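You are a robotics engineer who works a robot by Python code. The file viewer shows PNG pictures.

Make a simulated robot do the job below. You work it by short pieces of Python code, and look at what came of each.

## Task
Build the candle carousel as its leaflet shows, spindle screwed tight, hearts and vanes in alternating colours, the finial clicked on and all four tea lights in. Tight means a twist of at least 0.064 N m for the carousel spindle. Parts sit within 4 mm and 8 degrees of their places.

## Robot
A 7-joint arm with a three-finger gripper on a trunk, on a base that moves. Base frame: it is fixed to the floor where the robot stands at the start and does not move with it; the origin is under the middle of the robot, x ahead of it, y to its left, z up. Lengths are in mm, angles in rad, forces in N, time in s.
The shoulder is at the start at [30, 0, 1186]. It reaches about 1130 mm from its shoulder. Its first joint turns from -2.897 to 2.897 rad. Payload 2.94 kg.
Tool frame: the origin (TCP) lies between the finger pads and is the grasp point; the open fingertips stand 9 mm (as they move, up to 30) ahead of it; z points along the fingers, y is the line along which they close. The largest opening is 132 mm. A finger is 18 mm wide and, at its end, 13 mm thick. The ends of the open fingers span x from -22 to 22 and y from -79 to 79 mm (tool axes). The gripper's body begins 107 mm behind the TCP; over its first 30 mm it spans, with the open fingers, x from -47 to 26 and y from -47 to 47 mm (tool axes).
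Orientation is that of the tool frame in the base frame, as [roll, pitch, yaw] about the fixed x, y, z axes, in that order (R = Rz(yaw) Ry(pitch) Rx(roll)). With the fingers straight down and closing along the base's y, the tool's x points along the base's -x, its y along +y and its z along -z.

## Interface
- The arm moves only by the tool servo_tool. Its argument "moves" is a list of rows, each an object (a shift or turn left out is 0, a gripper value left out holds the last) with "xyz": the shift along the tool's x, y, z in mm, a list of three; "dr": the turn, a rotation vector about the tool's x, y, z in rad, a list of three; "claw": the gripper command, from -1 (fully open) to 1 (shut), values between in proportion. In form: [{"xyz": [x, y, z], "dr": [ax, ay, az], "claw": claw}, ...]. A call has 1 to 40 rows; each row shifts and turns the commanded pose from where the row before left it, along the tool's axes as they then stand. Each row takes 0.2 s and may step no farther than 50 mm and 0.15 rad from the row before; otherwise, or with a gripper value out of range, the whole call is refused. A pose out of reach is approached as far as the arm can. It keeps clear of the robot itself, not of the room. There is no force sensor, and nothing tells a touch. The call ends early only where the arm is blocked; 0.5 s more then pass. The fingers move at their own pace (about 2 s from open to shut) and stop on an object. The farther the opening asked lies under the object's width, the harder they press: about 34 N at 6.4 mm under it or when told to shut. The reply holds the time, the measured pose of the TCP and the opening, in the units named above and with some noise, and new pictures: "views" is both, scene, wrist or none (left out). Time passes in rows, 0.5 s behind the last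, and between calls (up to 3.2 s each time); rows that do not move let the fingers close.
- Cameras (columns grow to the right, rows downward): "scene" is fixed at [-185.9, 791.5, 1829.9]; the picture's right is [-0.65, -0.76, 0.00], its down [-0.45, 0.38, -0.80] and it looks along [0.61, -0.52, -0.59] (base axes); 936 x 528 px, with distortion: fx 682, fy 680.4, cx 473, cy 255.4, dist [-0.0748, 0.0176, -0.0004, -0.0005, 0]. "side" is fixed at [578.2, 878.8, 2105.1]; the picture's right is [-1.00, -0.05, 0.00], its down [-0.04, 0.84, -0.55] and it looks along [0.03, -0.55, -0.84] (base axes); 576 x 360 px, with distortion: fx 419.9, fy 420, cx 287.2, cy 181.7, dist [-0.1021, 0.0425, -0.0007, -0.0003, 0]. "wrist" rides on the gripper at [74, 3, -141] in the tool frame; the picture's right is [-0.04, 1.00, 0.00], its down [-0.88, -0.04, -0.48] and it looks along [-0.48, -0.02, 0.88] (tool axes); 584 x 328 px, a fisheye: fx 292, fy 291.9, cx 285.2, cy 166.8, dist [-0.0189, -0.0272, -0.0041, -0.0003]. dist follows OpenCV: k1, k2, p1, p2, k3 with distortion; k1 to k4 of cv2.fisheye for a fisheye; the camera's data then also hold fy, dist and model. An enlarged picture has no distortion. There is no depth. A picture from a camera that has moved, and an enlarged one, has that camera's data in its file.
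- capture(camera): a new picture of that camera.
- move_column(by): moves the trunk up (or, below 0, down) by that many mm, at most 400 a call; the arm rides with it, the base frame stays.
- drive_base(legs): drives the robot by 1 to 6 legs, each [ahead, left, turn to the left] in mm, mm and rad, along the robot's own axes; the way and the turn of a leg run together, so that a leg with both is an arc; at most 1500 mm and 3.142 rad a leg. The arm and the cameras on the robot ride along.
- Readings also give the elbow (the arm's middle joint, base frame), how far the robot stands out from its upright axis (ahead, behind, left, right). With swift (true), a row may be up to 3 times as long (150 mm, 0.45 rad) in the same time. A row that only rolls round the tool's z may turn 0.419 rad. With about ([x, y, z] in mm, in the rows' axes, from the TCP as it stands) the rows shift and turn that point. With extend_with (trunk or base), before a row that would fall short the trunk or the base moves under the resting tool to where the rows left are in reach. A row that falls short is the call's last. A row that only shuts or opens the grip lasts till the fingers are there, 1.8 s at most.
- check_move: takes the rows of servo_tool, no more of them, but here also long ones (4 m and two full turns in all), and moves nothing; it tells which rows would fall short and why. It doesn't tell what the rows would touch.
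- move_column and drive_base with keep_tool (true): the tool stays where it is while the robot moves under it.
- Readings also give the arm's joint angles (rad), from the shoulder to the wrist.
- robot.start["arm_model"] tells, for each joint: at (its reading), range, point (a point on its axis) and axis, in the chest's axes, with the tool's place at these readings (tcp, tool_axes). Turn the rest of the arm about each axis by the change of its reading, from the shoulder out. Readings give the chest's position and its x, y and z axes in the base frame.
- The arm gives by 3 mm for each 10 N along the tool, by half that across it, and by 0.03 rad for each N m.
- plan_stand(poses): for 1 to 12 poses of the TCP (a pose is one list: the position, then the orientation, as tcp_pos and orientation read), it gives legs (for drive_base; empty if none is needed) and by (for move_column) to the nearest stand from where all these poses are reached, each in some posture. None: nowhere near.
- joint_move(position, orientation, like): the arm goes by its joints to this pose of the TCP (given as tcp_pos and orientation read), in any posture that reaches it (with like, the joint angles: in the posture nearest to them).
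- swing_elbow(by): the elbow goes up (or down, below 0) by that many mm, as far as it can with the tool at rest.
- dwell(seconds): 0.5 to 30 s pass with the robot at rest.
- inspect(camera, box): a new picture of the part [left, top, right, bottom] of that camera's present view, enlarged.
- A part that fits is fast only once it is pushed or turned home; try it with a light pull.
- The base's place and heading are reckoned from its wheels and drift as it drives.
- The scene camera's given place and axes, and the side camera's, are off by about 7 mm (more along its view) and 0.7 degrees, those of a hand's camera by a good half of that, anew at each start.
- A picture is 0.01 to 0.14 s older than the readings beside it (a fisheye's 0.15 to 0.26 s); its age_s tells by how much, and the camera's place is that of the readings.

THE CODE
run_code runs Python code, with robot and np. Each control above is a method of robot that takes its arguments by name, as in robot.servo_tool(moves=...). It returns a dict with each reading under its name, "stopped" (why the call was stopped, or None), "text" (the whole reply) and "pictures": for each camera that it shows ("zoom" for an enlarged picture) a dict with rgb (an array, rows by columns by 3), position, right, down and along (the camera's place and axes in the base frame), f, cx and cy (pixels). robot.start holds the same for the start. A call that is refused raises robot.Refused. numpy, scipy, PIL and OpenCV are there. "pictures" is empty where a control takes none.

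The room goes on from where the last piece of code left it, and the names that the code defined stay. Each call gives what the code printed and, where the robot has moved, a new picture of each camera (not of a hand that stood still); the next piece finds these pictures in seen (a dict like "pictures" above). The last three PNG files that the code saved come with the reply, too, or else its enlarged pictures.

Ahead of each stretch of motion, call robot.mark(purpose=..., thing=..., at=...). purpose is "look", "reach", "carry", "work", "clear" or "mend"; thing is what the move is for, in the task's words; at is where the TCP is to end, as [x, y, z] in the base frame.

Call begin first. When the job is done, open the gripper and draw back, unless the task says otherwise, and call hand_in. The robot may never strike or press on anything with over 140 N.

Request:
begin()

```text
The code runs in /workdir/runs/start0.
time_s: 0.0
tcp_pos: [378.1, -324.3, 1172.3]
orientation: [-3.141, -0.002, -3.14]
gripper_width: 132.4
joint angles: [0.754, -0.03, 0.309, 1.815, 0.002, 1.047, -0.754]
elbow: [100.4, -65.3, 1615.7]
trunk travel left (down, up): [-250.0, 290.0]
robot x, y, heading: [2.3, 0.4, 0.005]
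stands out: [442.0, 270.0, 272.0, 414.0]
chest position: [2.9, -1.2, 1185.0]
chest axes: [[1.0, 0.0, -0.0027], [0.0, 1.0, 0.0011], [0.0027, -0.0011, 1.0]]
at 0 s; pictures: scene, wrist, side
```

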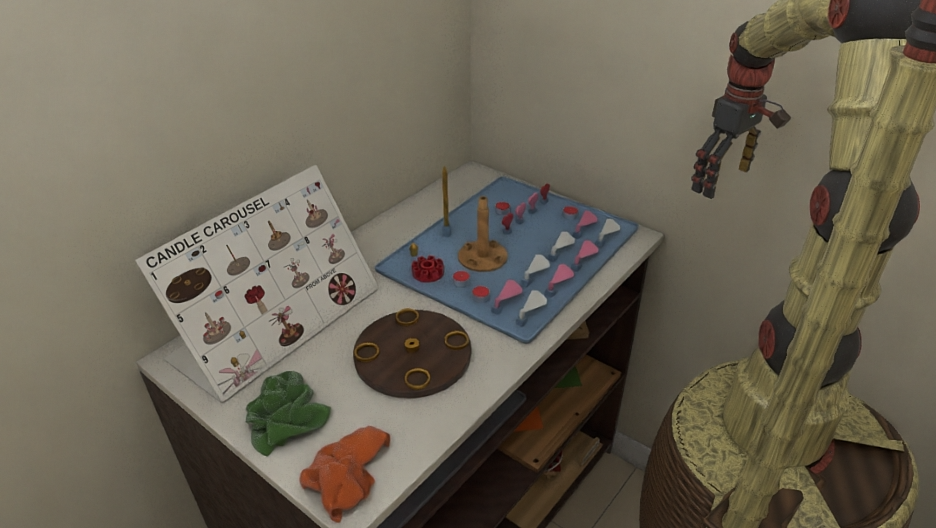

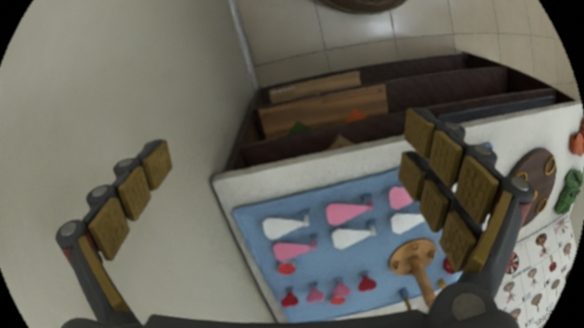

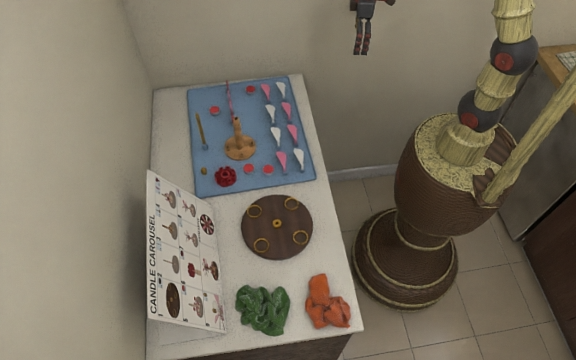

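```python
from PIL import Image
import cv2, json
def save(p,name,scale=1):
    im=Image.fromarray(p['rgb'])
    if scale!=1: im=im.resize((int(im.width*scale),int(im.height*scale)),Image.LANCZOS)
    im.save(name)
print(robot.start.keys())
print(robot.start['arm_model'])
r=robot.inspect(camera='scene',box=[130,155,390,410]); z=r['pictures']['zoom']; print(z['rgb'].shape,{k:v for k,v in z.items() if k!='rgb'}); save(z,'a.png')
print(r['text'])
r=robot.inspect(camera='scene',box=[370,155,650,350]); save(r['pictures']['zoom'],'b.png')
r=robot.inspect(camera='side',box=[180,65,330,205]); save(r['pictures']['zoom'],'c.png')
```

```text
dict_keys(['stopped', 'text', 'time_s', 'tcp_pos', 'orientation', 'gripper_width', 'joint angles', 'elbow', 'trunk travel left (down, up)', 'robot x, y, heading', 'stands out', 'chest position', 'chest axes', 'pictures', 'arm_model'])
{'at': [0.75433, -0.03054, 0.30875, 1.81532, 0.00122, 1.04702, -0.75485], 'range': [[-2.86234, 2.86234], [-1.46608, 2.05949], [-0.45379, 1.65806], [0.03491, 2.56563], [-2.86234, 2.86234], [-2.00713, 2.00713], [-3.00197, 3.00197]], 'point': [[27.3, 1.1, -176.9], [26.8, 1.3, 1.1], [21.3, 6.2, 224.6], [94.6, -63.1, 428.5], [193.3, -155.7, 398.9], [370.9, -322.4, 259.4], [371.2, -322.5, 189.4]], 'axis': [[0.0027, -0.0011, -1.0], [0.6848, 0.7288, 0.001], [0.6848, 0.7288, 0.001], [0.6848, 0.7288, 0.001], [0.6328, -0.5939, -0.4969], [0.6852, 0.7284, 0.002], [0.0041, -0.0011, -1.0]], 'slides': [False, False, False, False, False, False, False], 'tcp': [372.0, -322.7, -8.6], 'tool_axes': [[-1.0, 0.0001, -0.0041], [0.0001, 1.0, -0.0011], [0.0041, -0.0011, -1.0]]}
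(526, 936, 3) {'position': array([-185.9,  791.5, 1829.9]), 'right': array([-0.6456, -0.7636,  0.    ]), 'down': array([-0.4531,  0.3831, -0.8049]), 'along': array([ 0.6147, -0.5197, -0.5933]), 'f': 1373.7, 'cx': 904.6, 'cy': 206.4, 'age_s': 0.084}
2.01 times; it has an f, cx and cy of its own
at 0 s; pictures: a.png, b.png, c.png
```

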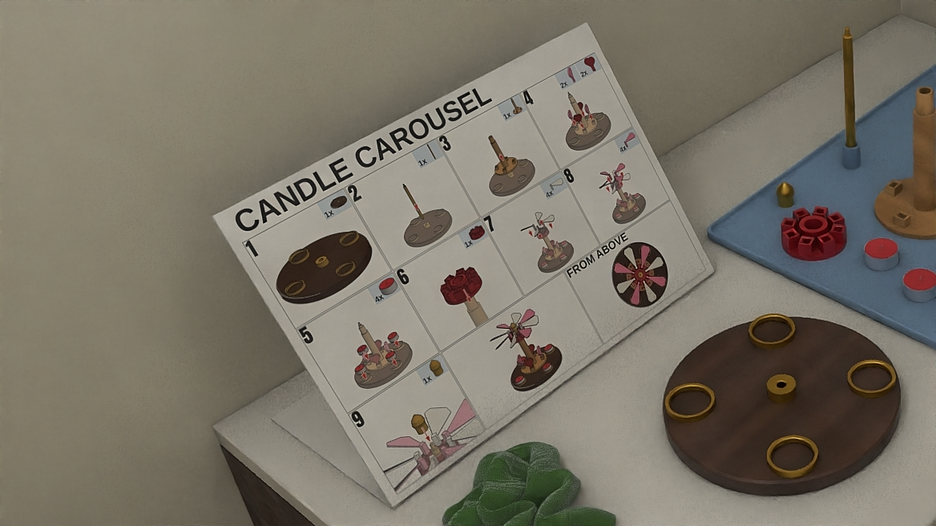

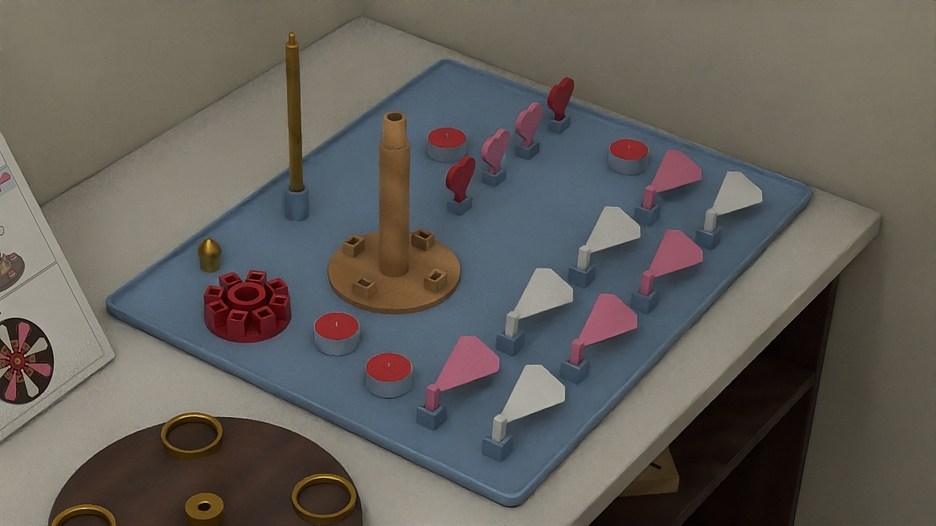

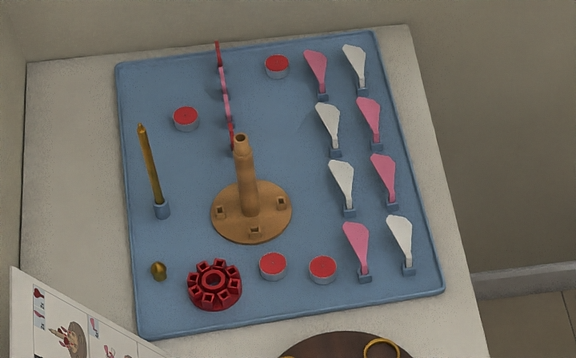

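```python
def zoom(cam,box,name=None):
    r=robot.inspect(camera=cam,box=[int(round(b)) for b in box]); z=r['pictures']['zoom']
    if name: save(z,name)
    return z
z1=zoom('scene',[140,215,290,305],'a.png')
z2=zoom('scene',[230,170,380,260],'b.png')
z3=zoom('scene',[170,275,320,365],'c.png')
```

```text
at 0 s; pictures: a.png, b.png, c.png
```

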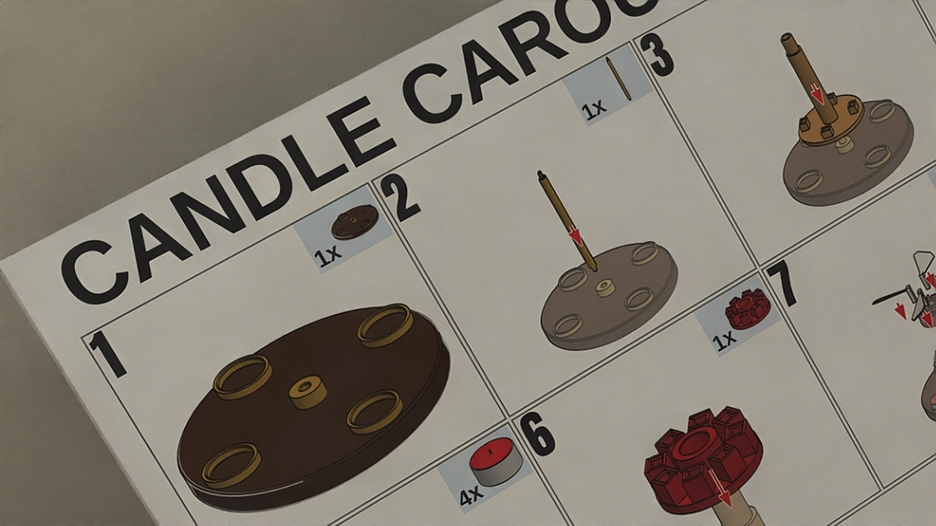

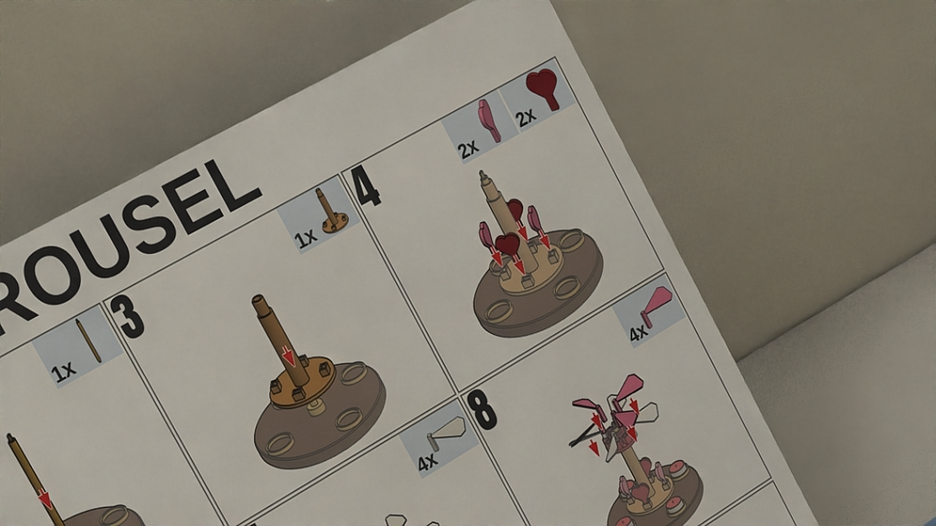

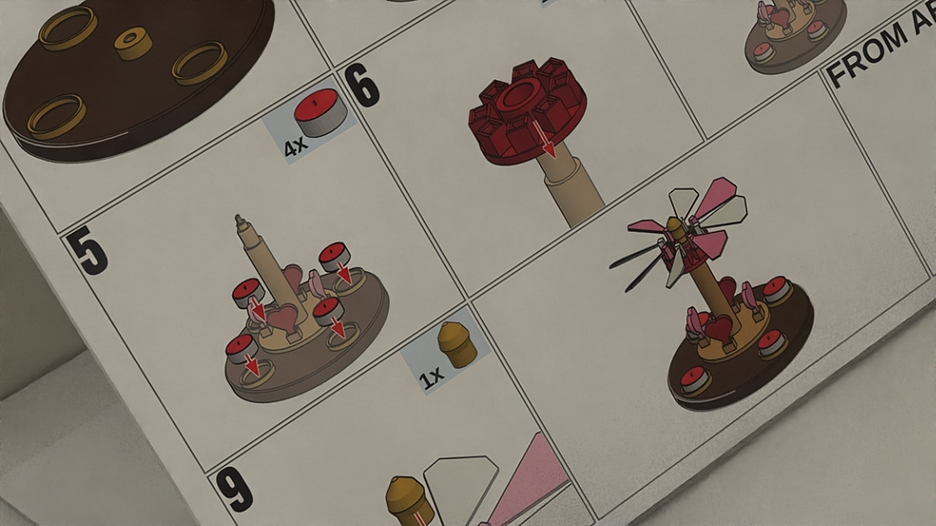

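```python
z1=zoom('scene',[245,225,395,315],'a.png')
z2=zoom('scene',[185,315,335,405],'b.png')
z3=zoom('side',[140,165,236,335],'c.png')
```

```text
at 0 s; pictures: a.png, b.png, c.png
```

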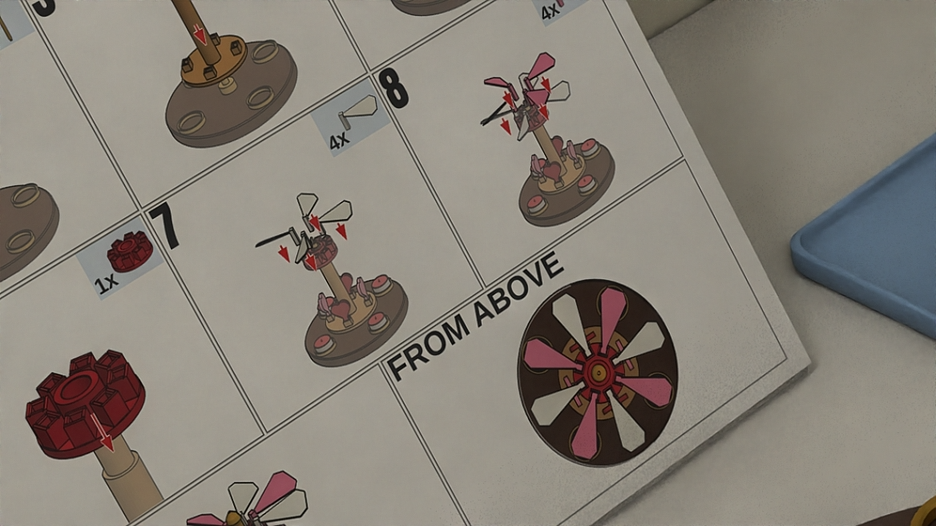

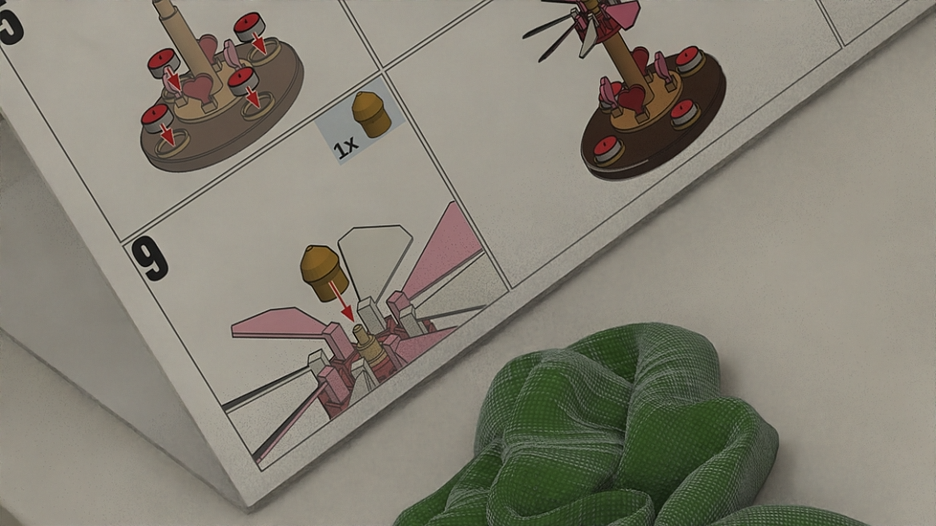

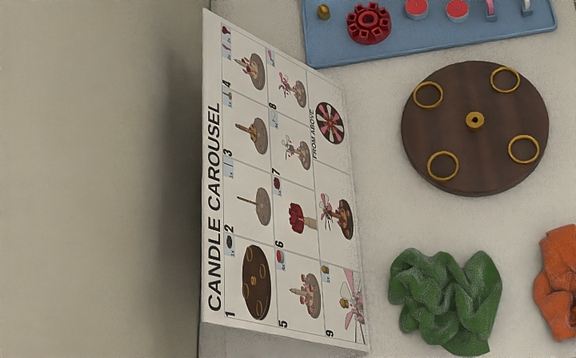

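```python
S={}
S['s1']=zoom('scene',[380,205,536,293],'a.png')
S['s2']=zoom('scene',[400,160,556,248],'b.png')
S['s3']=zoom('scene',[335,305,491,398],'c.png')
for k in S: print(k,{a:b for a,b in S[k].items() if a!='rgb'})
print({k:{a:b for a,b in v.items() if a!='rgb'} for k,v in robot.start['pictures'].items()})
```

```text
s1 {'position': array([-185.9,  791.5, 1829.9]), 'right': array([-0.6456, -0.7636,  0.    ]), 'down': array([-0.4531,  0.3831, -0.8049]), 'along': array([ 0.6147, -0.5197, -0.5933]), 'f': 4059.7, 'cx': 557.5, 'cy': 300.9, 'age_s': 0.084}
s2 {'position': array([-185.9,  791.5, 1829.9]), 'right': array([-0.6456, -0.7636,  0.    ]), 'down': array([-0.4531,  0.3831, -0.8049]), 'along': array([ 0.6147, -0.5197, -0.5933]), 'f': 4051.6, 'cx': 437.9, 'cy': 569.4, 'age_s': 0.084}
s3 {'position': array([-185.9,  791.5, 1829.9]), 'right': array([-0.6456, -0.7636,  0.    ]), 'down': array([-0.4531,  0.3831, -0.8049]), 'along': array([ 0.6147, -0.5197, -0.5933]), 'f': 3809.7, 'cx': 805.3, 'cy': -278.2, 'age_s': 0.084}
{'scene': {'position': array([-185.9,  791.5, 1829.9]), 'right': array([-0.6456, -0.7636,  0.    ]), 'down': array([-0.4531,  0.3831, -0.8049]), 'along': array([ 0.6147, -0.5197, -0.5933]), 'f': 682.0, 'cx': 473.0, 'cy': 255.4, 'fy': 680.4, 'dist': array([-0.0748,  0.0176, -0.0004, -0.0005,  0.    ]), 'model': 'radial', 'age_s': 0.084}, 'wrist': {'position': array([ 303.9, -322.9, 1313.4]), 'right': array([0.0425, 0.9991, 0.002 ]), 'down': array([ 0.8793, -0.0384,  0.4746]), 'along': array([ 0.4743, -0.0184, -0.8802]), 'f': 292.0, 'cx': 285.2, 'cy': 166.8, 'fy': 291.9, 'dist': array([-0.0189, -0.0272, -0.0041, -0.0003]), 'model': 'fisheye', 'age_s': 0.234}, 'side': {'position': array([ 578.2,  878.8, 2105.1]), 'right': array([-0.9988, -0.0485,  0.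    ]), 'down': array([-0.0406,  0.8356, -0.5478]), 'along': array([ 0.0266, -0.5471, -0.8366]), 'f': 419.9, 'cx': 287.2, 'cy': 181.7, 'fy': 420.0, 'dist': array([-0.1021,  0.0425, -0.0007, -0.0003,  0.    ]), 'model': 'radial', 'age_s': 0.077}}
at 0 s; pictures: a.png, b.png, c.png
```

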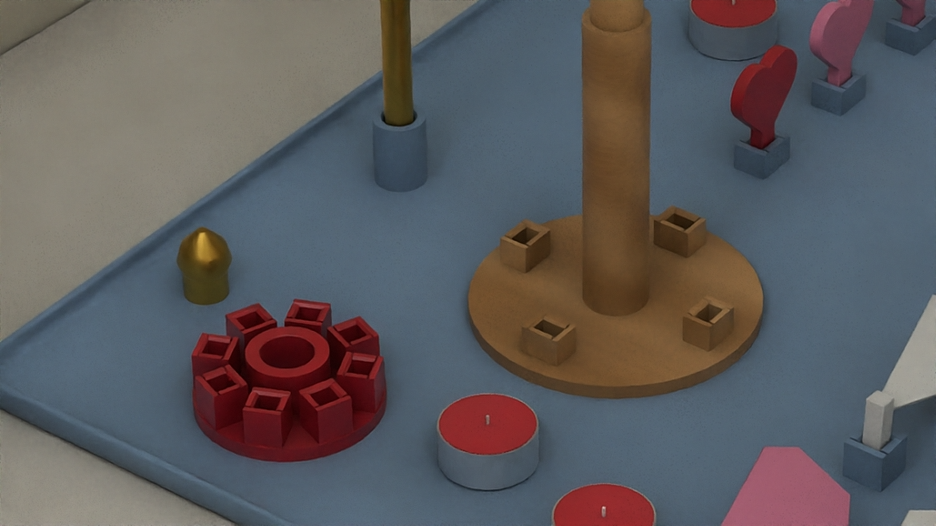

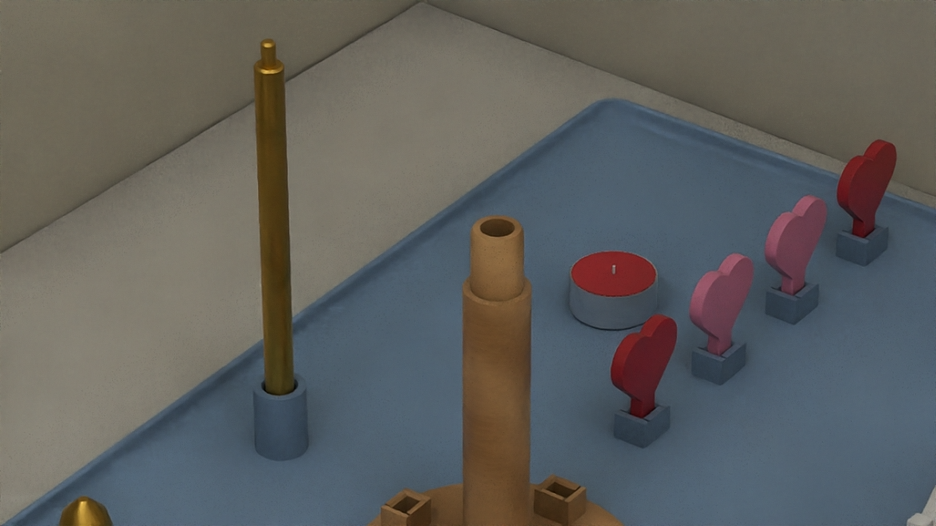

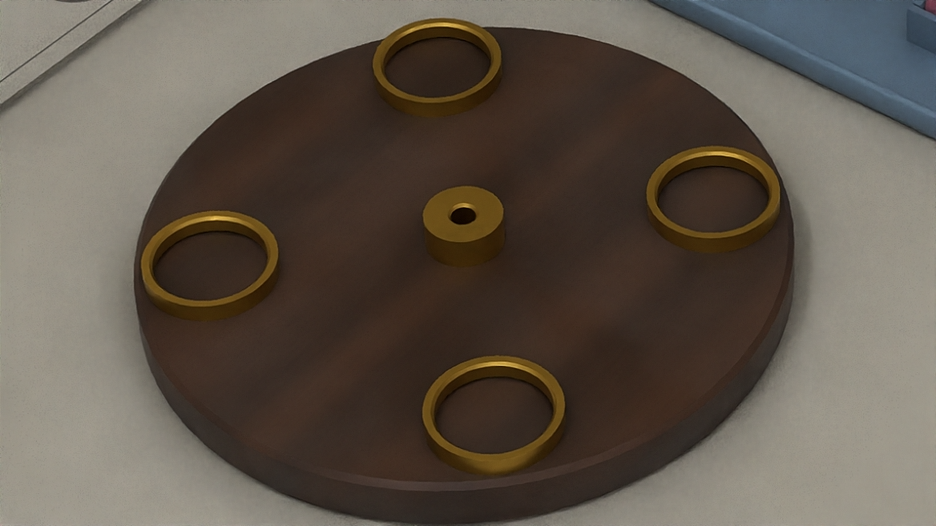

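```python
S['s4']=zoom('scene',[445,250,601,338],'a.png')
S['s5']=zoom('scene',[490,180,646,268],'b.png')
S['s6']=zoom('scene',[650,85,830,205],'c.png')
```

```text
at 0 s; pictures: a.png, b.png, c.png
```

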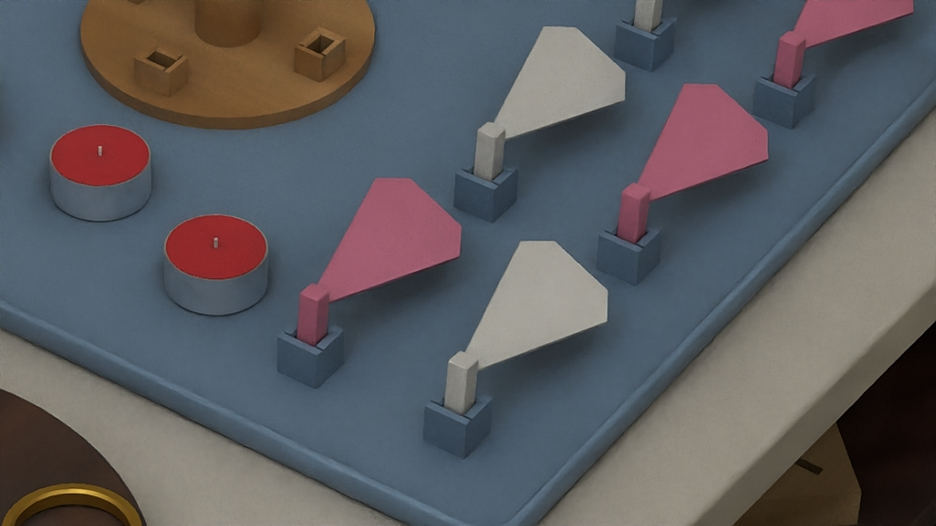

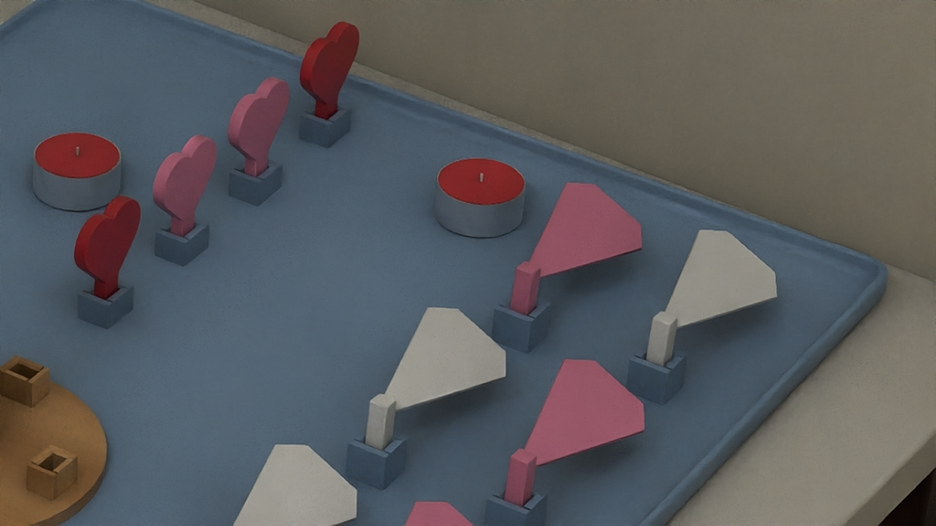

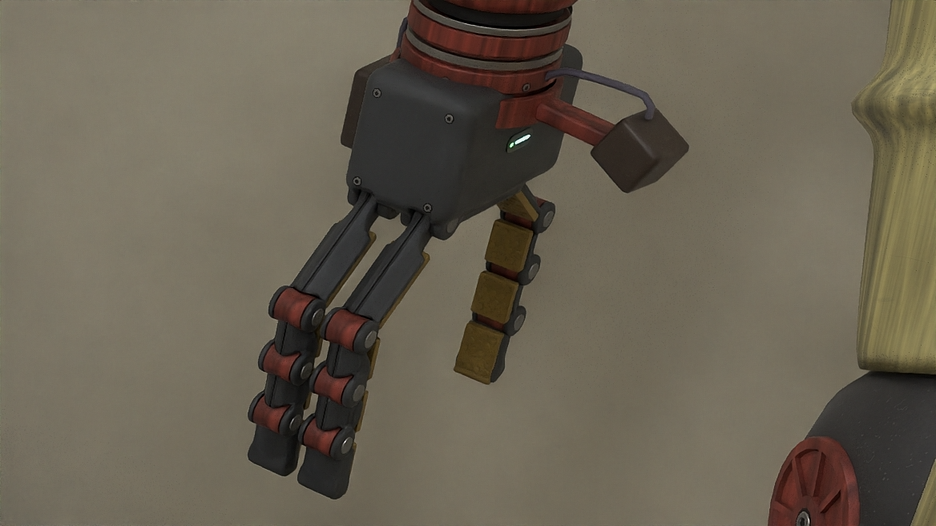

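```python
S['d1']=zoom('side',[185,135,281,195]);save(S['d1'],'a.png',1.6)
S['d2']=zoom('side',[185,75,281,135]);save(S['d2'],'b.png',1.6)
S['d3']=zoom('side',[225,192,331,262]);save(S['d3'],'c.png',1.6)
for k in ['d1','d2','d3']: print(k,S[k]['rgb'].shape,{a:b for a,b in S[k].items() if a!='rgb'})
```

```text
d1 (358, 576, 3) {'position': array([ 578.2,  878.8, 2105.1]), 'right': array([-0.9988, -0.0485,  0.    ]), 'down': array([-0.0406,  0.8356, -0.5478]), 'along': array([ 0.0266, -0.5471, -0.8366]), 'f': 2491.9, 'cx': 611.7, 'cy': 278.8, 'age_s': 0.077}
d2 (358, 576, 3) {'position': array([ 578.2,  878.8, 2105.1]), 'right': array([-0.9988, -0.0485,  0.    ]), 'down': array([-0.0406,  0.8356, -0.5478]), 'along': array([ 0.0266, -0.5471, -0.8366]), 'f': 2460.5, 'cx': 609.0, 'cy': 632.1, 'age_s': 0.077}
d3 (358, 576, 3) {'position': array([ 578.2,  878.8, 2105.1]), 'right': array([-0.9988, -0.0485,  0.    ]), 'down': array([-0.0406,  0.8356, -0.5478]), 'along': array([ 0.0266, -0.5471, -0.8366]), 'f': 2136.4, 'cx': 334.9, 'cy': -52.6, 'age_s': 0.077}
at 0 s; pictures: a.png, b.png, c.png
```

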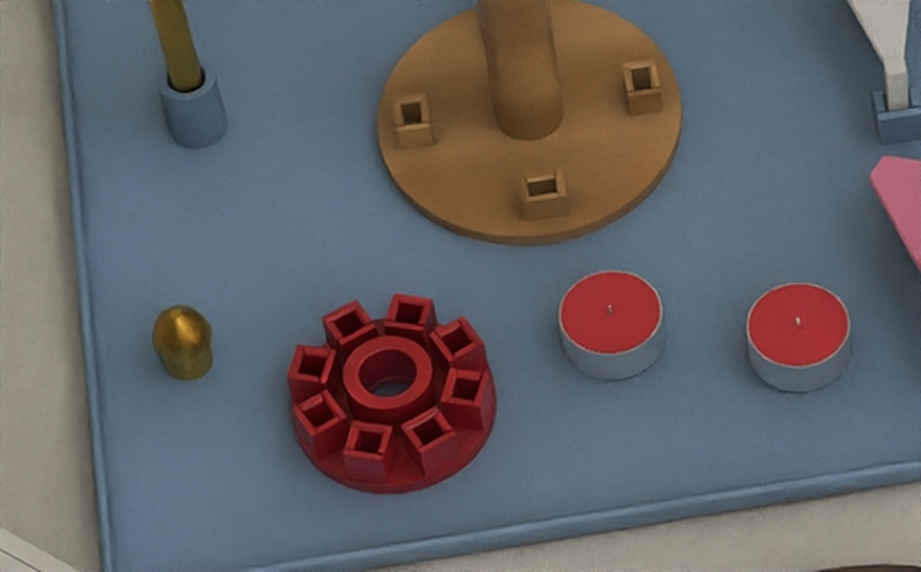

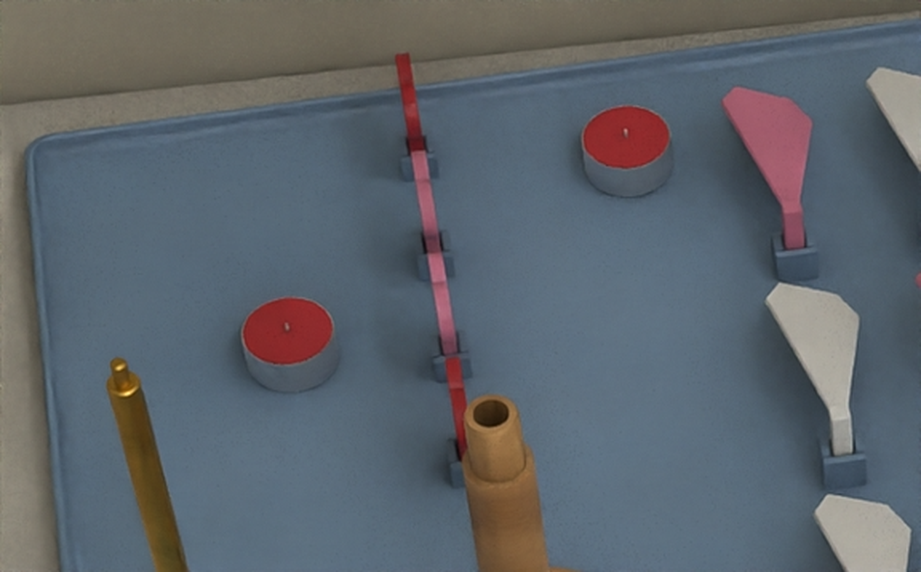

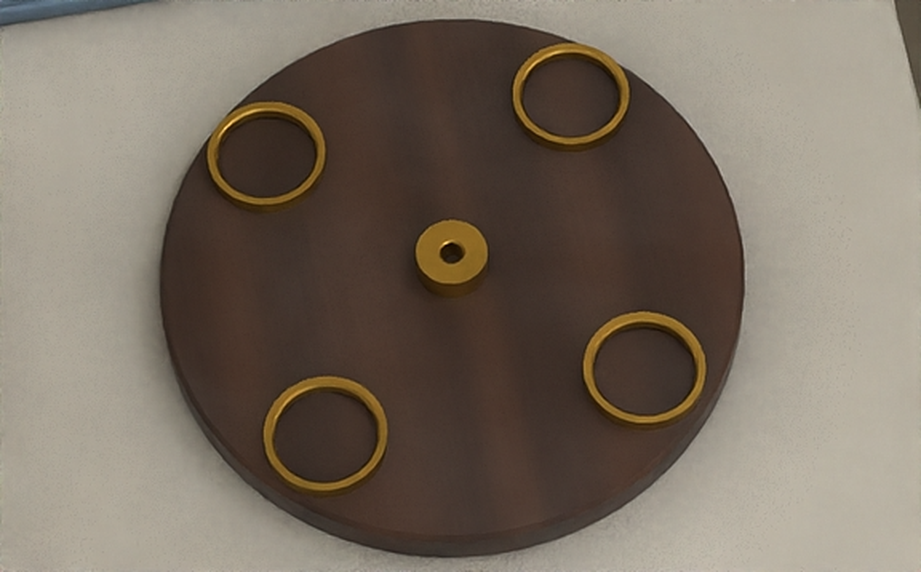

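```python
from scipy.spatial.transform import Rotation as Rot
from scipy.optimize import least_squares
np.set_printoptions(precision=2,suppress=True,linewidth=160)
def nrm(p,u,v,s=1):
    u=(u+.5)/s-.5; v=(v+.5)/s-.5
    return np.array([(u-p['cx'])/p['f'],(v-p['cy'])/p['f']])
def camR(p):
    M=np.array([p['right'],p['down'],p['along']]).T
    U,_,Vt=np.linalg.svd(M); return U@Vt
CAM0={c:(np.array(robot.start['pictures'][c]['position']),camR(robot.start['pictures'][c])) for c in ['scene','side']}
def tri(rays):
    A=np.zeros((3,3));b=np.zeros(3)
    for o,d in rays:
        d=d/np.linalg.norm(d);M=np.eye(3)-np.outer(d,d);A+=M;b+=M@o
    X=np.linalg.solve(A,b)
    return X,[float(np.linalg.norm(np.cross(X-o,d/np.linalg.norm(d)))) for o,d in rays]
def ray0(c,n): return CAM0[c][0],CAM0[c][1]@np.array([n[0],n[1],1])
PT={
'finial':(nrm(S['s1'],203,229),nrm(S['d1'],180,315,1.6)),
'tA':(nrm(S['s1'],488,416),nrm(S['d1'],610,305,1.6)),
'tB':(nrm(S['s1'],604,507),nrm(S['d1'],798,317,1.6)),
'hub':(nrm(S['s1'],287,352),nrm(S['d1'],388,372,1.6)),
'k1':(nrm(S['s1'],526,235),nrm(S['d1'],410,110,1.6)),
'k2':(nrm(S['s1'],549,327),nrm(S['d1'],541,186,1.6)),
'k3':(nrm(S['s1'],709,309),nrm(S['d1'],640,76,1.6)),
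'sp':(nrm(S['s2'],268,42),nrm(S['d2'],119,364,1.6)),
'rot':(nrm(S['s2'],497,227),nrm(S['d2'],491,411,1.6)),
'tC':(nrm(S['s2'],614,265),nrm(S['d2'],287,323,1.6)),
'tD':(nrm(S['s5'],481,174),nrm(S['d2'],625,129,1.6)),
'boss':(nrm(S['s3'],463,213),nrm(S['d3'],451,251,1.6)),
'r1':(nrm(S['s3'],437,61),nrm(S['d3'],266,153,1.6)),
'r2':(nrm(S['s3'],713,191),nrm(S['d3'],571,94,1.6)),
'r3':(nrm(S['s3'],493,408),nrm(S['d3'],644,367,1.6)),
'r4':(nrm(S['s3'],210,258),nrm(S['d3'],325,434,1.6)),
}
for k,(a,b) in PT.items():
    print(k,*tri([ray0('scene',a),ray0('side',b)]))
S['d4']=zoom('side',[325,0,421,60]);save(S['d4'],'a.png',1.6)
S['d5']=zoom('side',[235,120,331,180]);save(S['d5'],'b.png',1.6)
S['d6']=zoom('side',[225,70,321,130]);save(S['d6'],'c.png',1.6)
```

```text
finial [916.42  43.28 890.88] [2.072754986876286, 2.072754986876289]
tA [758.62  25.12 881.55] [2.6189269936034862, 2.618926993603597]
tB [687.67  28.12 882.9 ] [2.6194926940662064, 2.6194926940661514]
hub [837.32  61.02 884.03] [2.5689473455305425, 2.5689473455306215]
k1 [846.5  -67.25 875.95] [2.933554661287848, 2.9335546612877827]
k2 [791.3  -32.55 877.17] [2.487373856009473, 2.4873738560092717]
k3 [758.25 -87.11 878.48] [2.3636350825538046, 2.363635082553731]
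sp [ 930.91  -67.64 1052.8 ] [2.823861747841278, 2.8238617478410952]
rot [ 801.04  -75.06 1026.04] [3.2614080421498115, 3.2614080421500353]
tC [ 922.32 -249.71  880.04] [2.987085020881194, 2.9870850208811945]
tD [ 791.84 -369.85  880.06] [3.200590779468412, 3.200590779468036]
boss [643.09 247.58 889.9 ] [1.9772566750863019, 1.9772566750865006]
r1 [721.77 202.7  882.8 ] [2.016866503575665, 2.016866503575613]
r2 [598.47 170.   885.25] [1.8030126733340355, 1.8030126733341034]
r3 [564.5  292.6  885.22] [2.067633491378127, 2.0676334913780545]
r4 [687.28 325.96 883.84] [1.5249840226423086, 1.5249840226422702]
at 0 s; pictures: a.png, b.png, c.png
```

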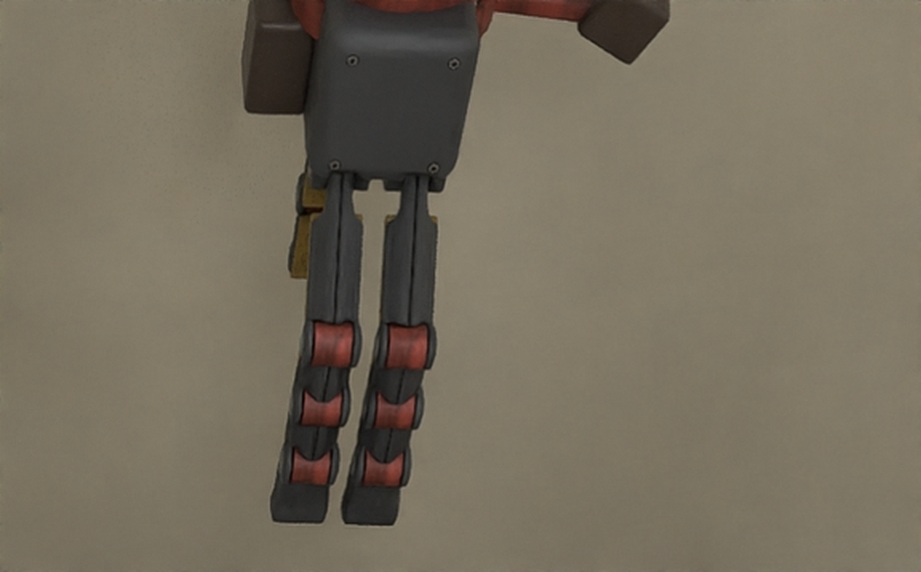

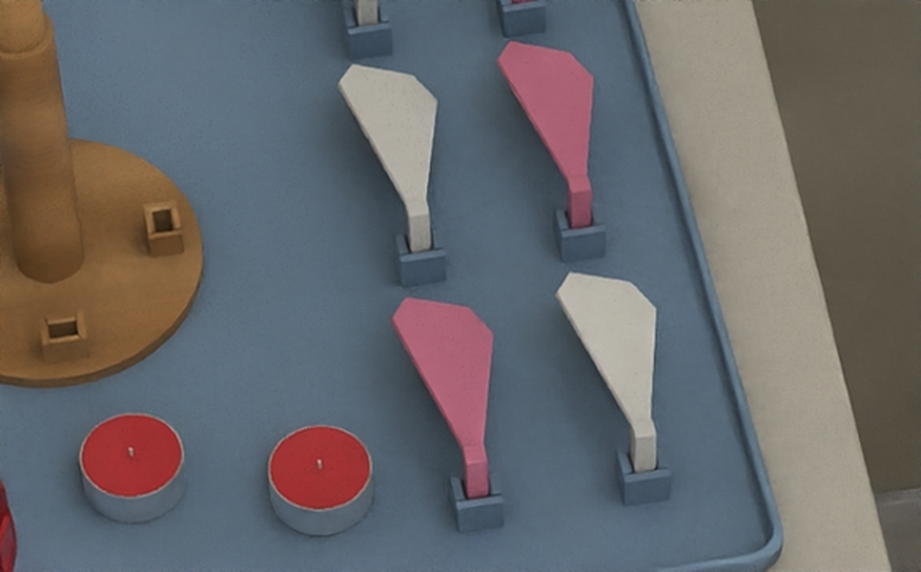

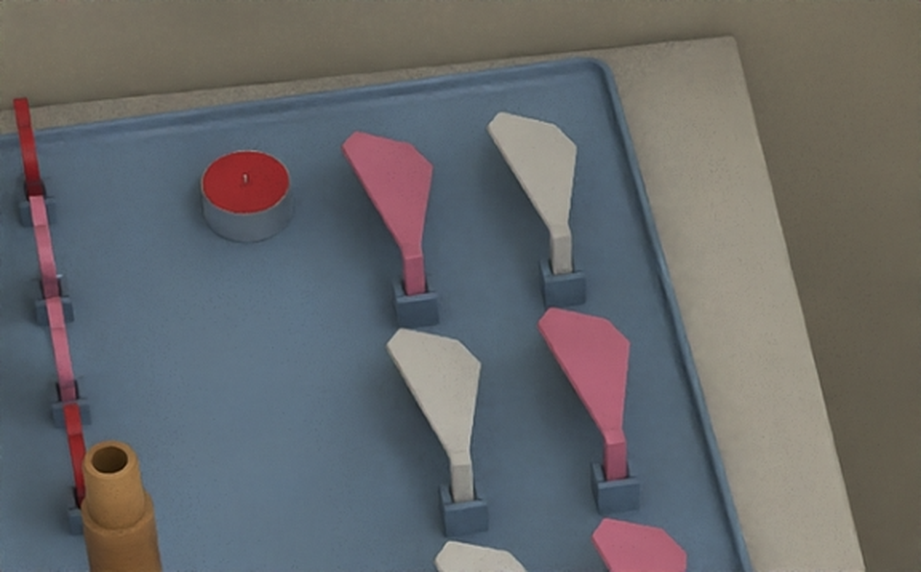

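```python
PV={
'v_c1':(nrm(S['s4'],521,241),nrm(S['d5'],556,291,1.6)),
'v_t1':(nrm(S['s4'],555,241),nrm(S['d5'],570,272,1.6)),
'v_t2':(nrm(S['s4'],608,290),nrm(S['d5'],632,281,1.6)),
'v_c2':(nrm(S['s4'],607,321),nrm(S['d5'],656,308,1.6)),
'v_top':(nrm(S['s4'],463,358),nrm(S['d5'],642,428,1.6)),
'v_hold':(nrm(S['s4'],464,457),nrm(S['d5'],671,501,1.6)),
}
for k,(a,b) in PV.items():
    print(k,*tri([ray0('scene',a),ray0('side',b)]))
def crop(p,box,s,name=None):
    im=Image.fromarray(p['rgb']).crop(box); im=im.resize((int(im.width*s),int(im.height*s)),Image.BICUBIC)
    if name: im.save(name)
    return im
crop(S['s4'],(400,220,640,470),4,'a.png')
crop(S['s1'],(160,210,400,470),4,'b.png')
z=zoom('scene',[290,260,400,320]); print(z['f']); crop(z,(280,80,620,420),3,'c.png')
for i in range(4):
    r=robot.capture(camera='wrist'); print(r.keys(), r.get('tcp_pos'), r.get('orientation'))
```

```text
v_c1 [602.68 -45.16 895.82] [2.6801258904485055, 2.6801258904485423]
v_t1 [597.78 -57.73 892.01] [2.4452830115898636, 2.445283011589884]
v_t2 [574.01 -62.33 881.62] [2.648670653050226, 2.6486706530500284]
v_c2 [564.39 -52.3  878.5 ] [2.531505687192023, 2.531505687191814]
v_top [568.19  17.24 896.98] [2.191099816736618, 2.191099816736894]
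v_hold [556.01  26.55 864.01] [1.9997387646413682, 1.9997387646414426]
5748.2
dict_keys(['stopped', 'text', 'taken', 'pictures']) None None
dict_keys(['stopped', 'text', 'taken', 'pictures']) None None
dict_keys(['stopped', 'text', 'taken', 'pictures']) None None
dict_keys(['stopped', 'text', 'taken', 'pictures']) None None
at 0 s; pictures: a.png, b.png, c.png
```

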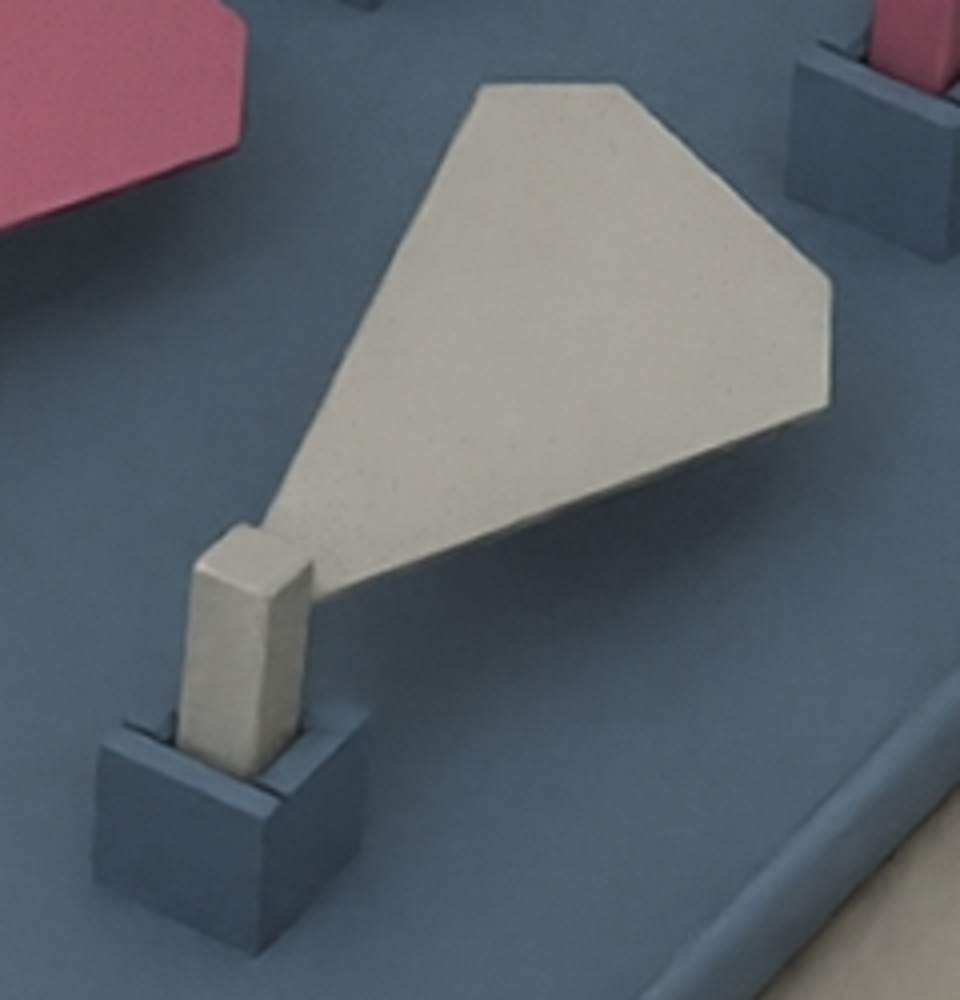

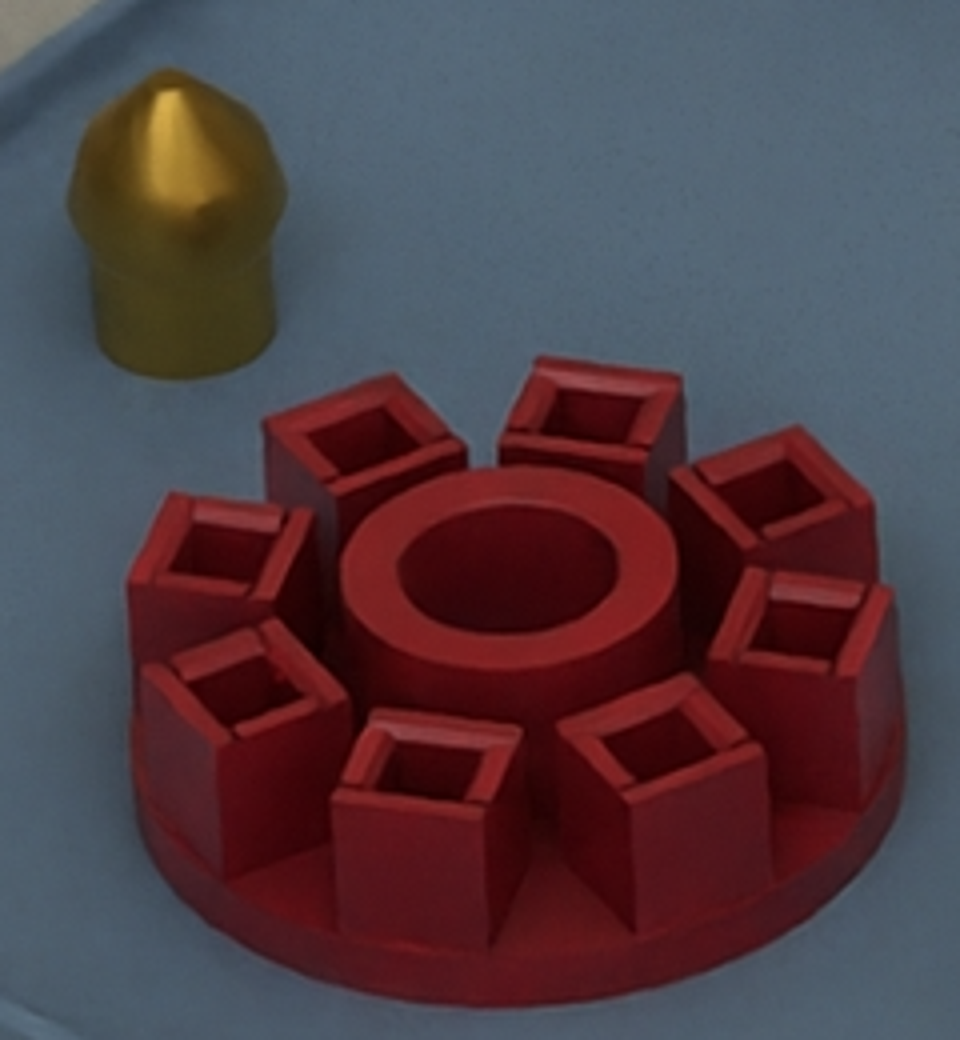

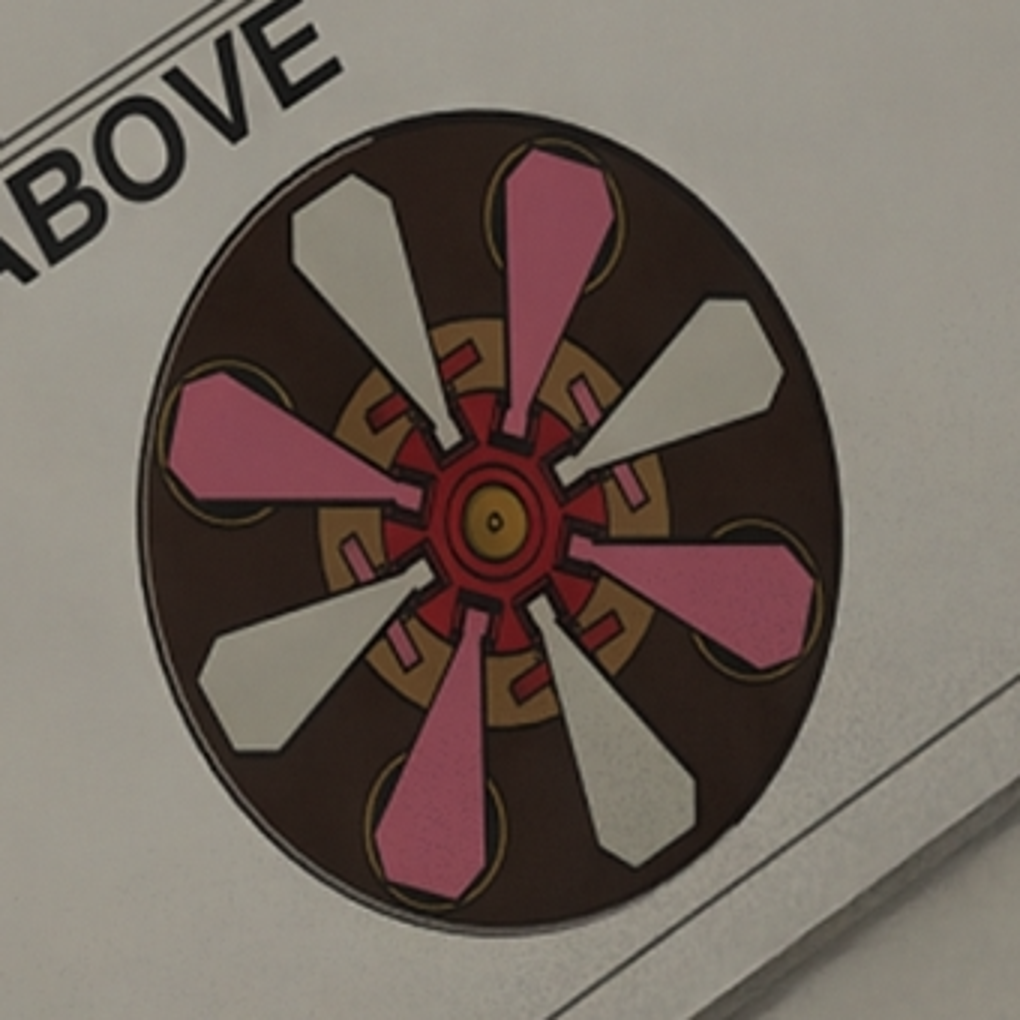

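```python
def und(c,u,v):
    p=robot.start['pictures'][c]
    K=np.array([[p['f'],0,p['cx']],[0,p['fy'],p['cy']],[0,0,1]])
    if c=='wrist': return cv2.fisheye.undistortPoints(np.array([[[u,v]]],float),K,p['dist'])[0,0]
    return cv2.undistortPoints(np.array([[[u,v]]],float),K,p['dist'])[0,0]
for k,(a,b) in {'tFR':((663,234),(302,74)),'tBR':((474,162),(153,89)),'lTL':((136,259),(147,318)),'lTR':((316,165),(147,170)),'lBR':((379,289),(218,209)),'lBL':((221,402),(226,333))}.items():
    print(k,*tri([ray0('scene',und('scene',*a)),ray0('side',und('side',*b))]))
def onz(r,z): o,d=r; return o+d*(z-o[2])/d[2]
print('tFL',onz(ray0('side',und('side',363,332)),860), 'edge',onz(ray0('scene',und('scene',372,527)),860))
print('base floor',[onz(ray0('side',und('side',*q)),30) for q in [(353,262),(405,312),(459,265)]])
AM=robot.start['arm_model']
q0=np.array(AM['at']);JP=np.array(AM['point']);JA=np.array(AM['axis']);JA/=np.linalg.norm(JA,axis=1)[:,None];RNG=np.array(AM['range'])
T0=np.array(AM['tcp']);R0=np.array(AM['tool_axes']).T
def fk(q,pts=False):
    R=np.eye(3);t=np.zeros(3);P=[]
    for i in range(7):
        P.append(R@JP[i]+t)
        Ri=Rot.from_rotvec(JA[i]*(q[i]-q0[i])).as_matrix()
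        t=t+R@(JP[i]-Ri@JP[i]);R=R@Ri
    if pts: return R@T0+t,R@R0,np.array(P)
    return R@T0+t,R@R0
def Rdown(psi):
    # psi: azimuth of the tool's x (camera side) in the base frame
    x=np.array([np.cos(psi),np.sin(psi),0]);z=np.array([0,0,-1.]);return np.array([x,np.cross(z,x),z]).T
def rpy(R): return Rot.from_matrix(R).as_euler('xyz')
def pose(p,R): return [float(v) for v in list(p)+list(rpy(R))]
D=np.pi/180
ps=[pose([931,-68,1110],Rdown(np.pi)),pose([931,-68,1030],Rdown(np.pi)),pose([922,-250,890],Rdown(np.pi)),pose([880,-380,920],Rdown(np.pi)),pose([643,248,1250],Rdown(np.pi)),pose([570,17,900],Rdown(np.pi)),pose([564,293,900],Rdown(np.pi)),pose([916,43,890],Rdown(np.pi))]
print(robot.plan_stand(poses=ps))
for k,(a,b) in {'h1':((S['s5'],106,297),(S['d2'],469,452)),'h2':((S['s5'],182,233),(S['d2'],449,352)),'h3':((S['s5'],255,173),(S['d2'],434,250)),'h4':((S['s5'],326,116),(S['d2'],418,150))}.items():
    print(k,*tri([ray0('scene',nrm(*a)),ray0('side',nrm(*b,1.6))]))
```

```text
tFR [ 581.52 -488.48  858.36] [2.4364659121252052, 2.436465912125053]
tBR [1221.63 -404.63  826.2 ] [2.419253695676824, 2.4192536956769057]
lTL [ 918.8   634.32 1124.85] [0.5305081590144702, 0.5305081590143692]
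lTR [1014.47  216.89 1122.9 ] [0.7975265362463396, 0.7975265362462681]
lBR [845.59 193.2  871.36] [0.19066724782119576, 0.190667247821206]
lBL [769.53 599.97 860.25] [2.202521293944969, 2.2025212939451806]
tFL [372.02 576.02 860.  ] edge [371.47 527.59 860.  ]
base floor [array([272.48,  11.04,  30.  ]), array([ 20.08, 268.48,  30.  ]), array([-295.42,    7.11,   30.  ])]
{'stopped': None, 'text': 'legs: [[225.0, -75.0, 0.0]]\nby: 0.0', 'legs': [[225.0, -75.0, 0.0]], 'by': 0.0, 'pictures': {}}
h1 [ 840.14 -192.31  868.01] [3.4317250320479307, 3.431725032047983]
h2 [ 855.36 -249.76  867.19] [2.046824177589292, 2.0468241775892206]
h3 [ 868.75 -306.95  868.12] [2.1949796038369853, 2.194979603836865]
h4 [ 883.29 -366.27  867.57] [2.5739781869741534, 2.573978186974341]
at 0 s; pictures: scene, wrist, side
```

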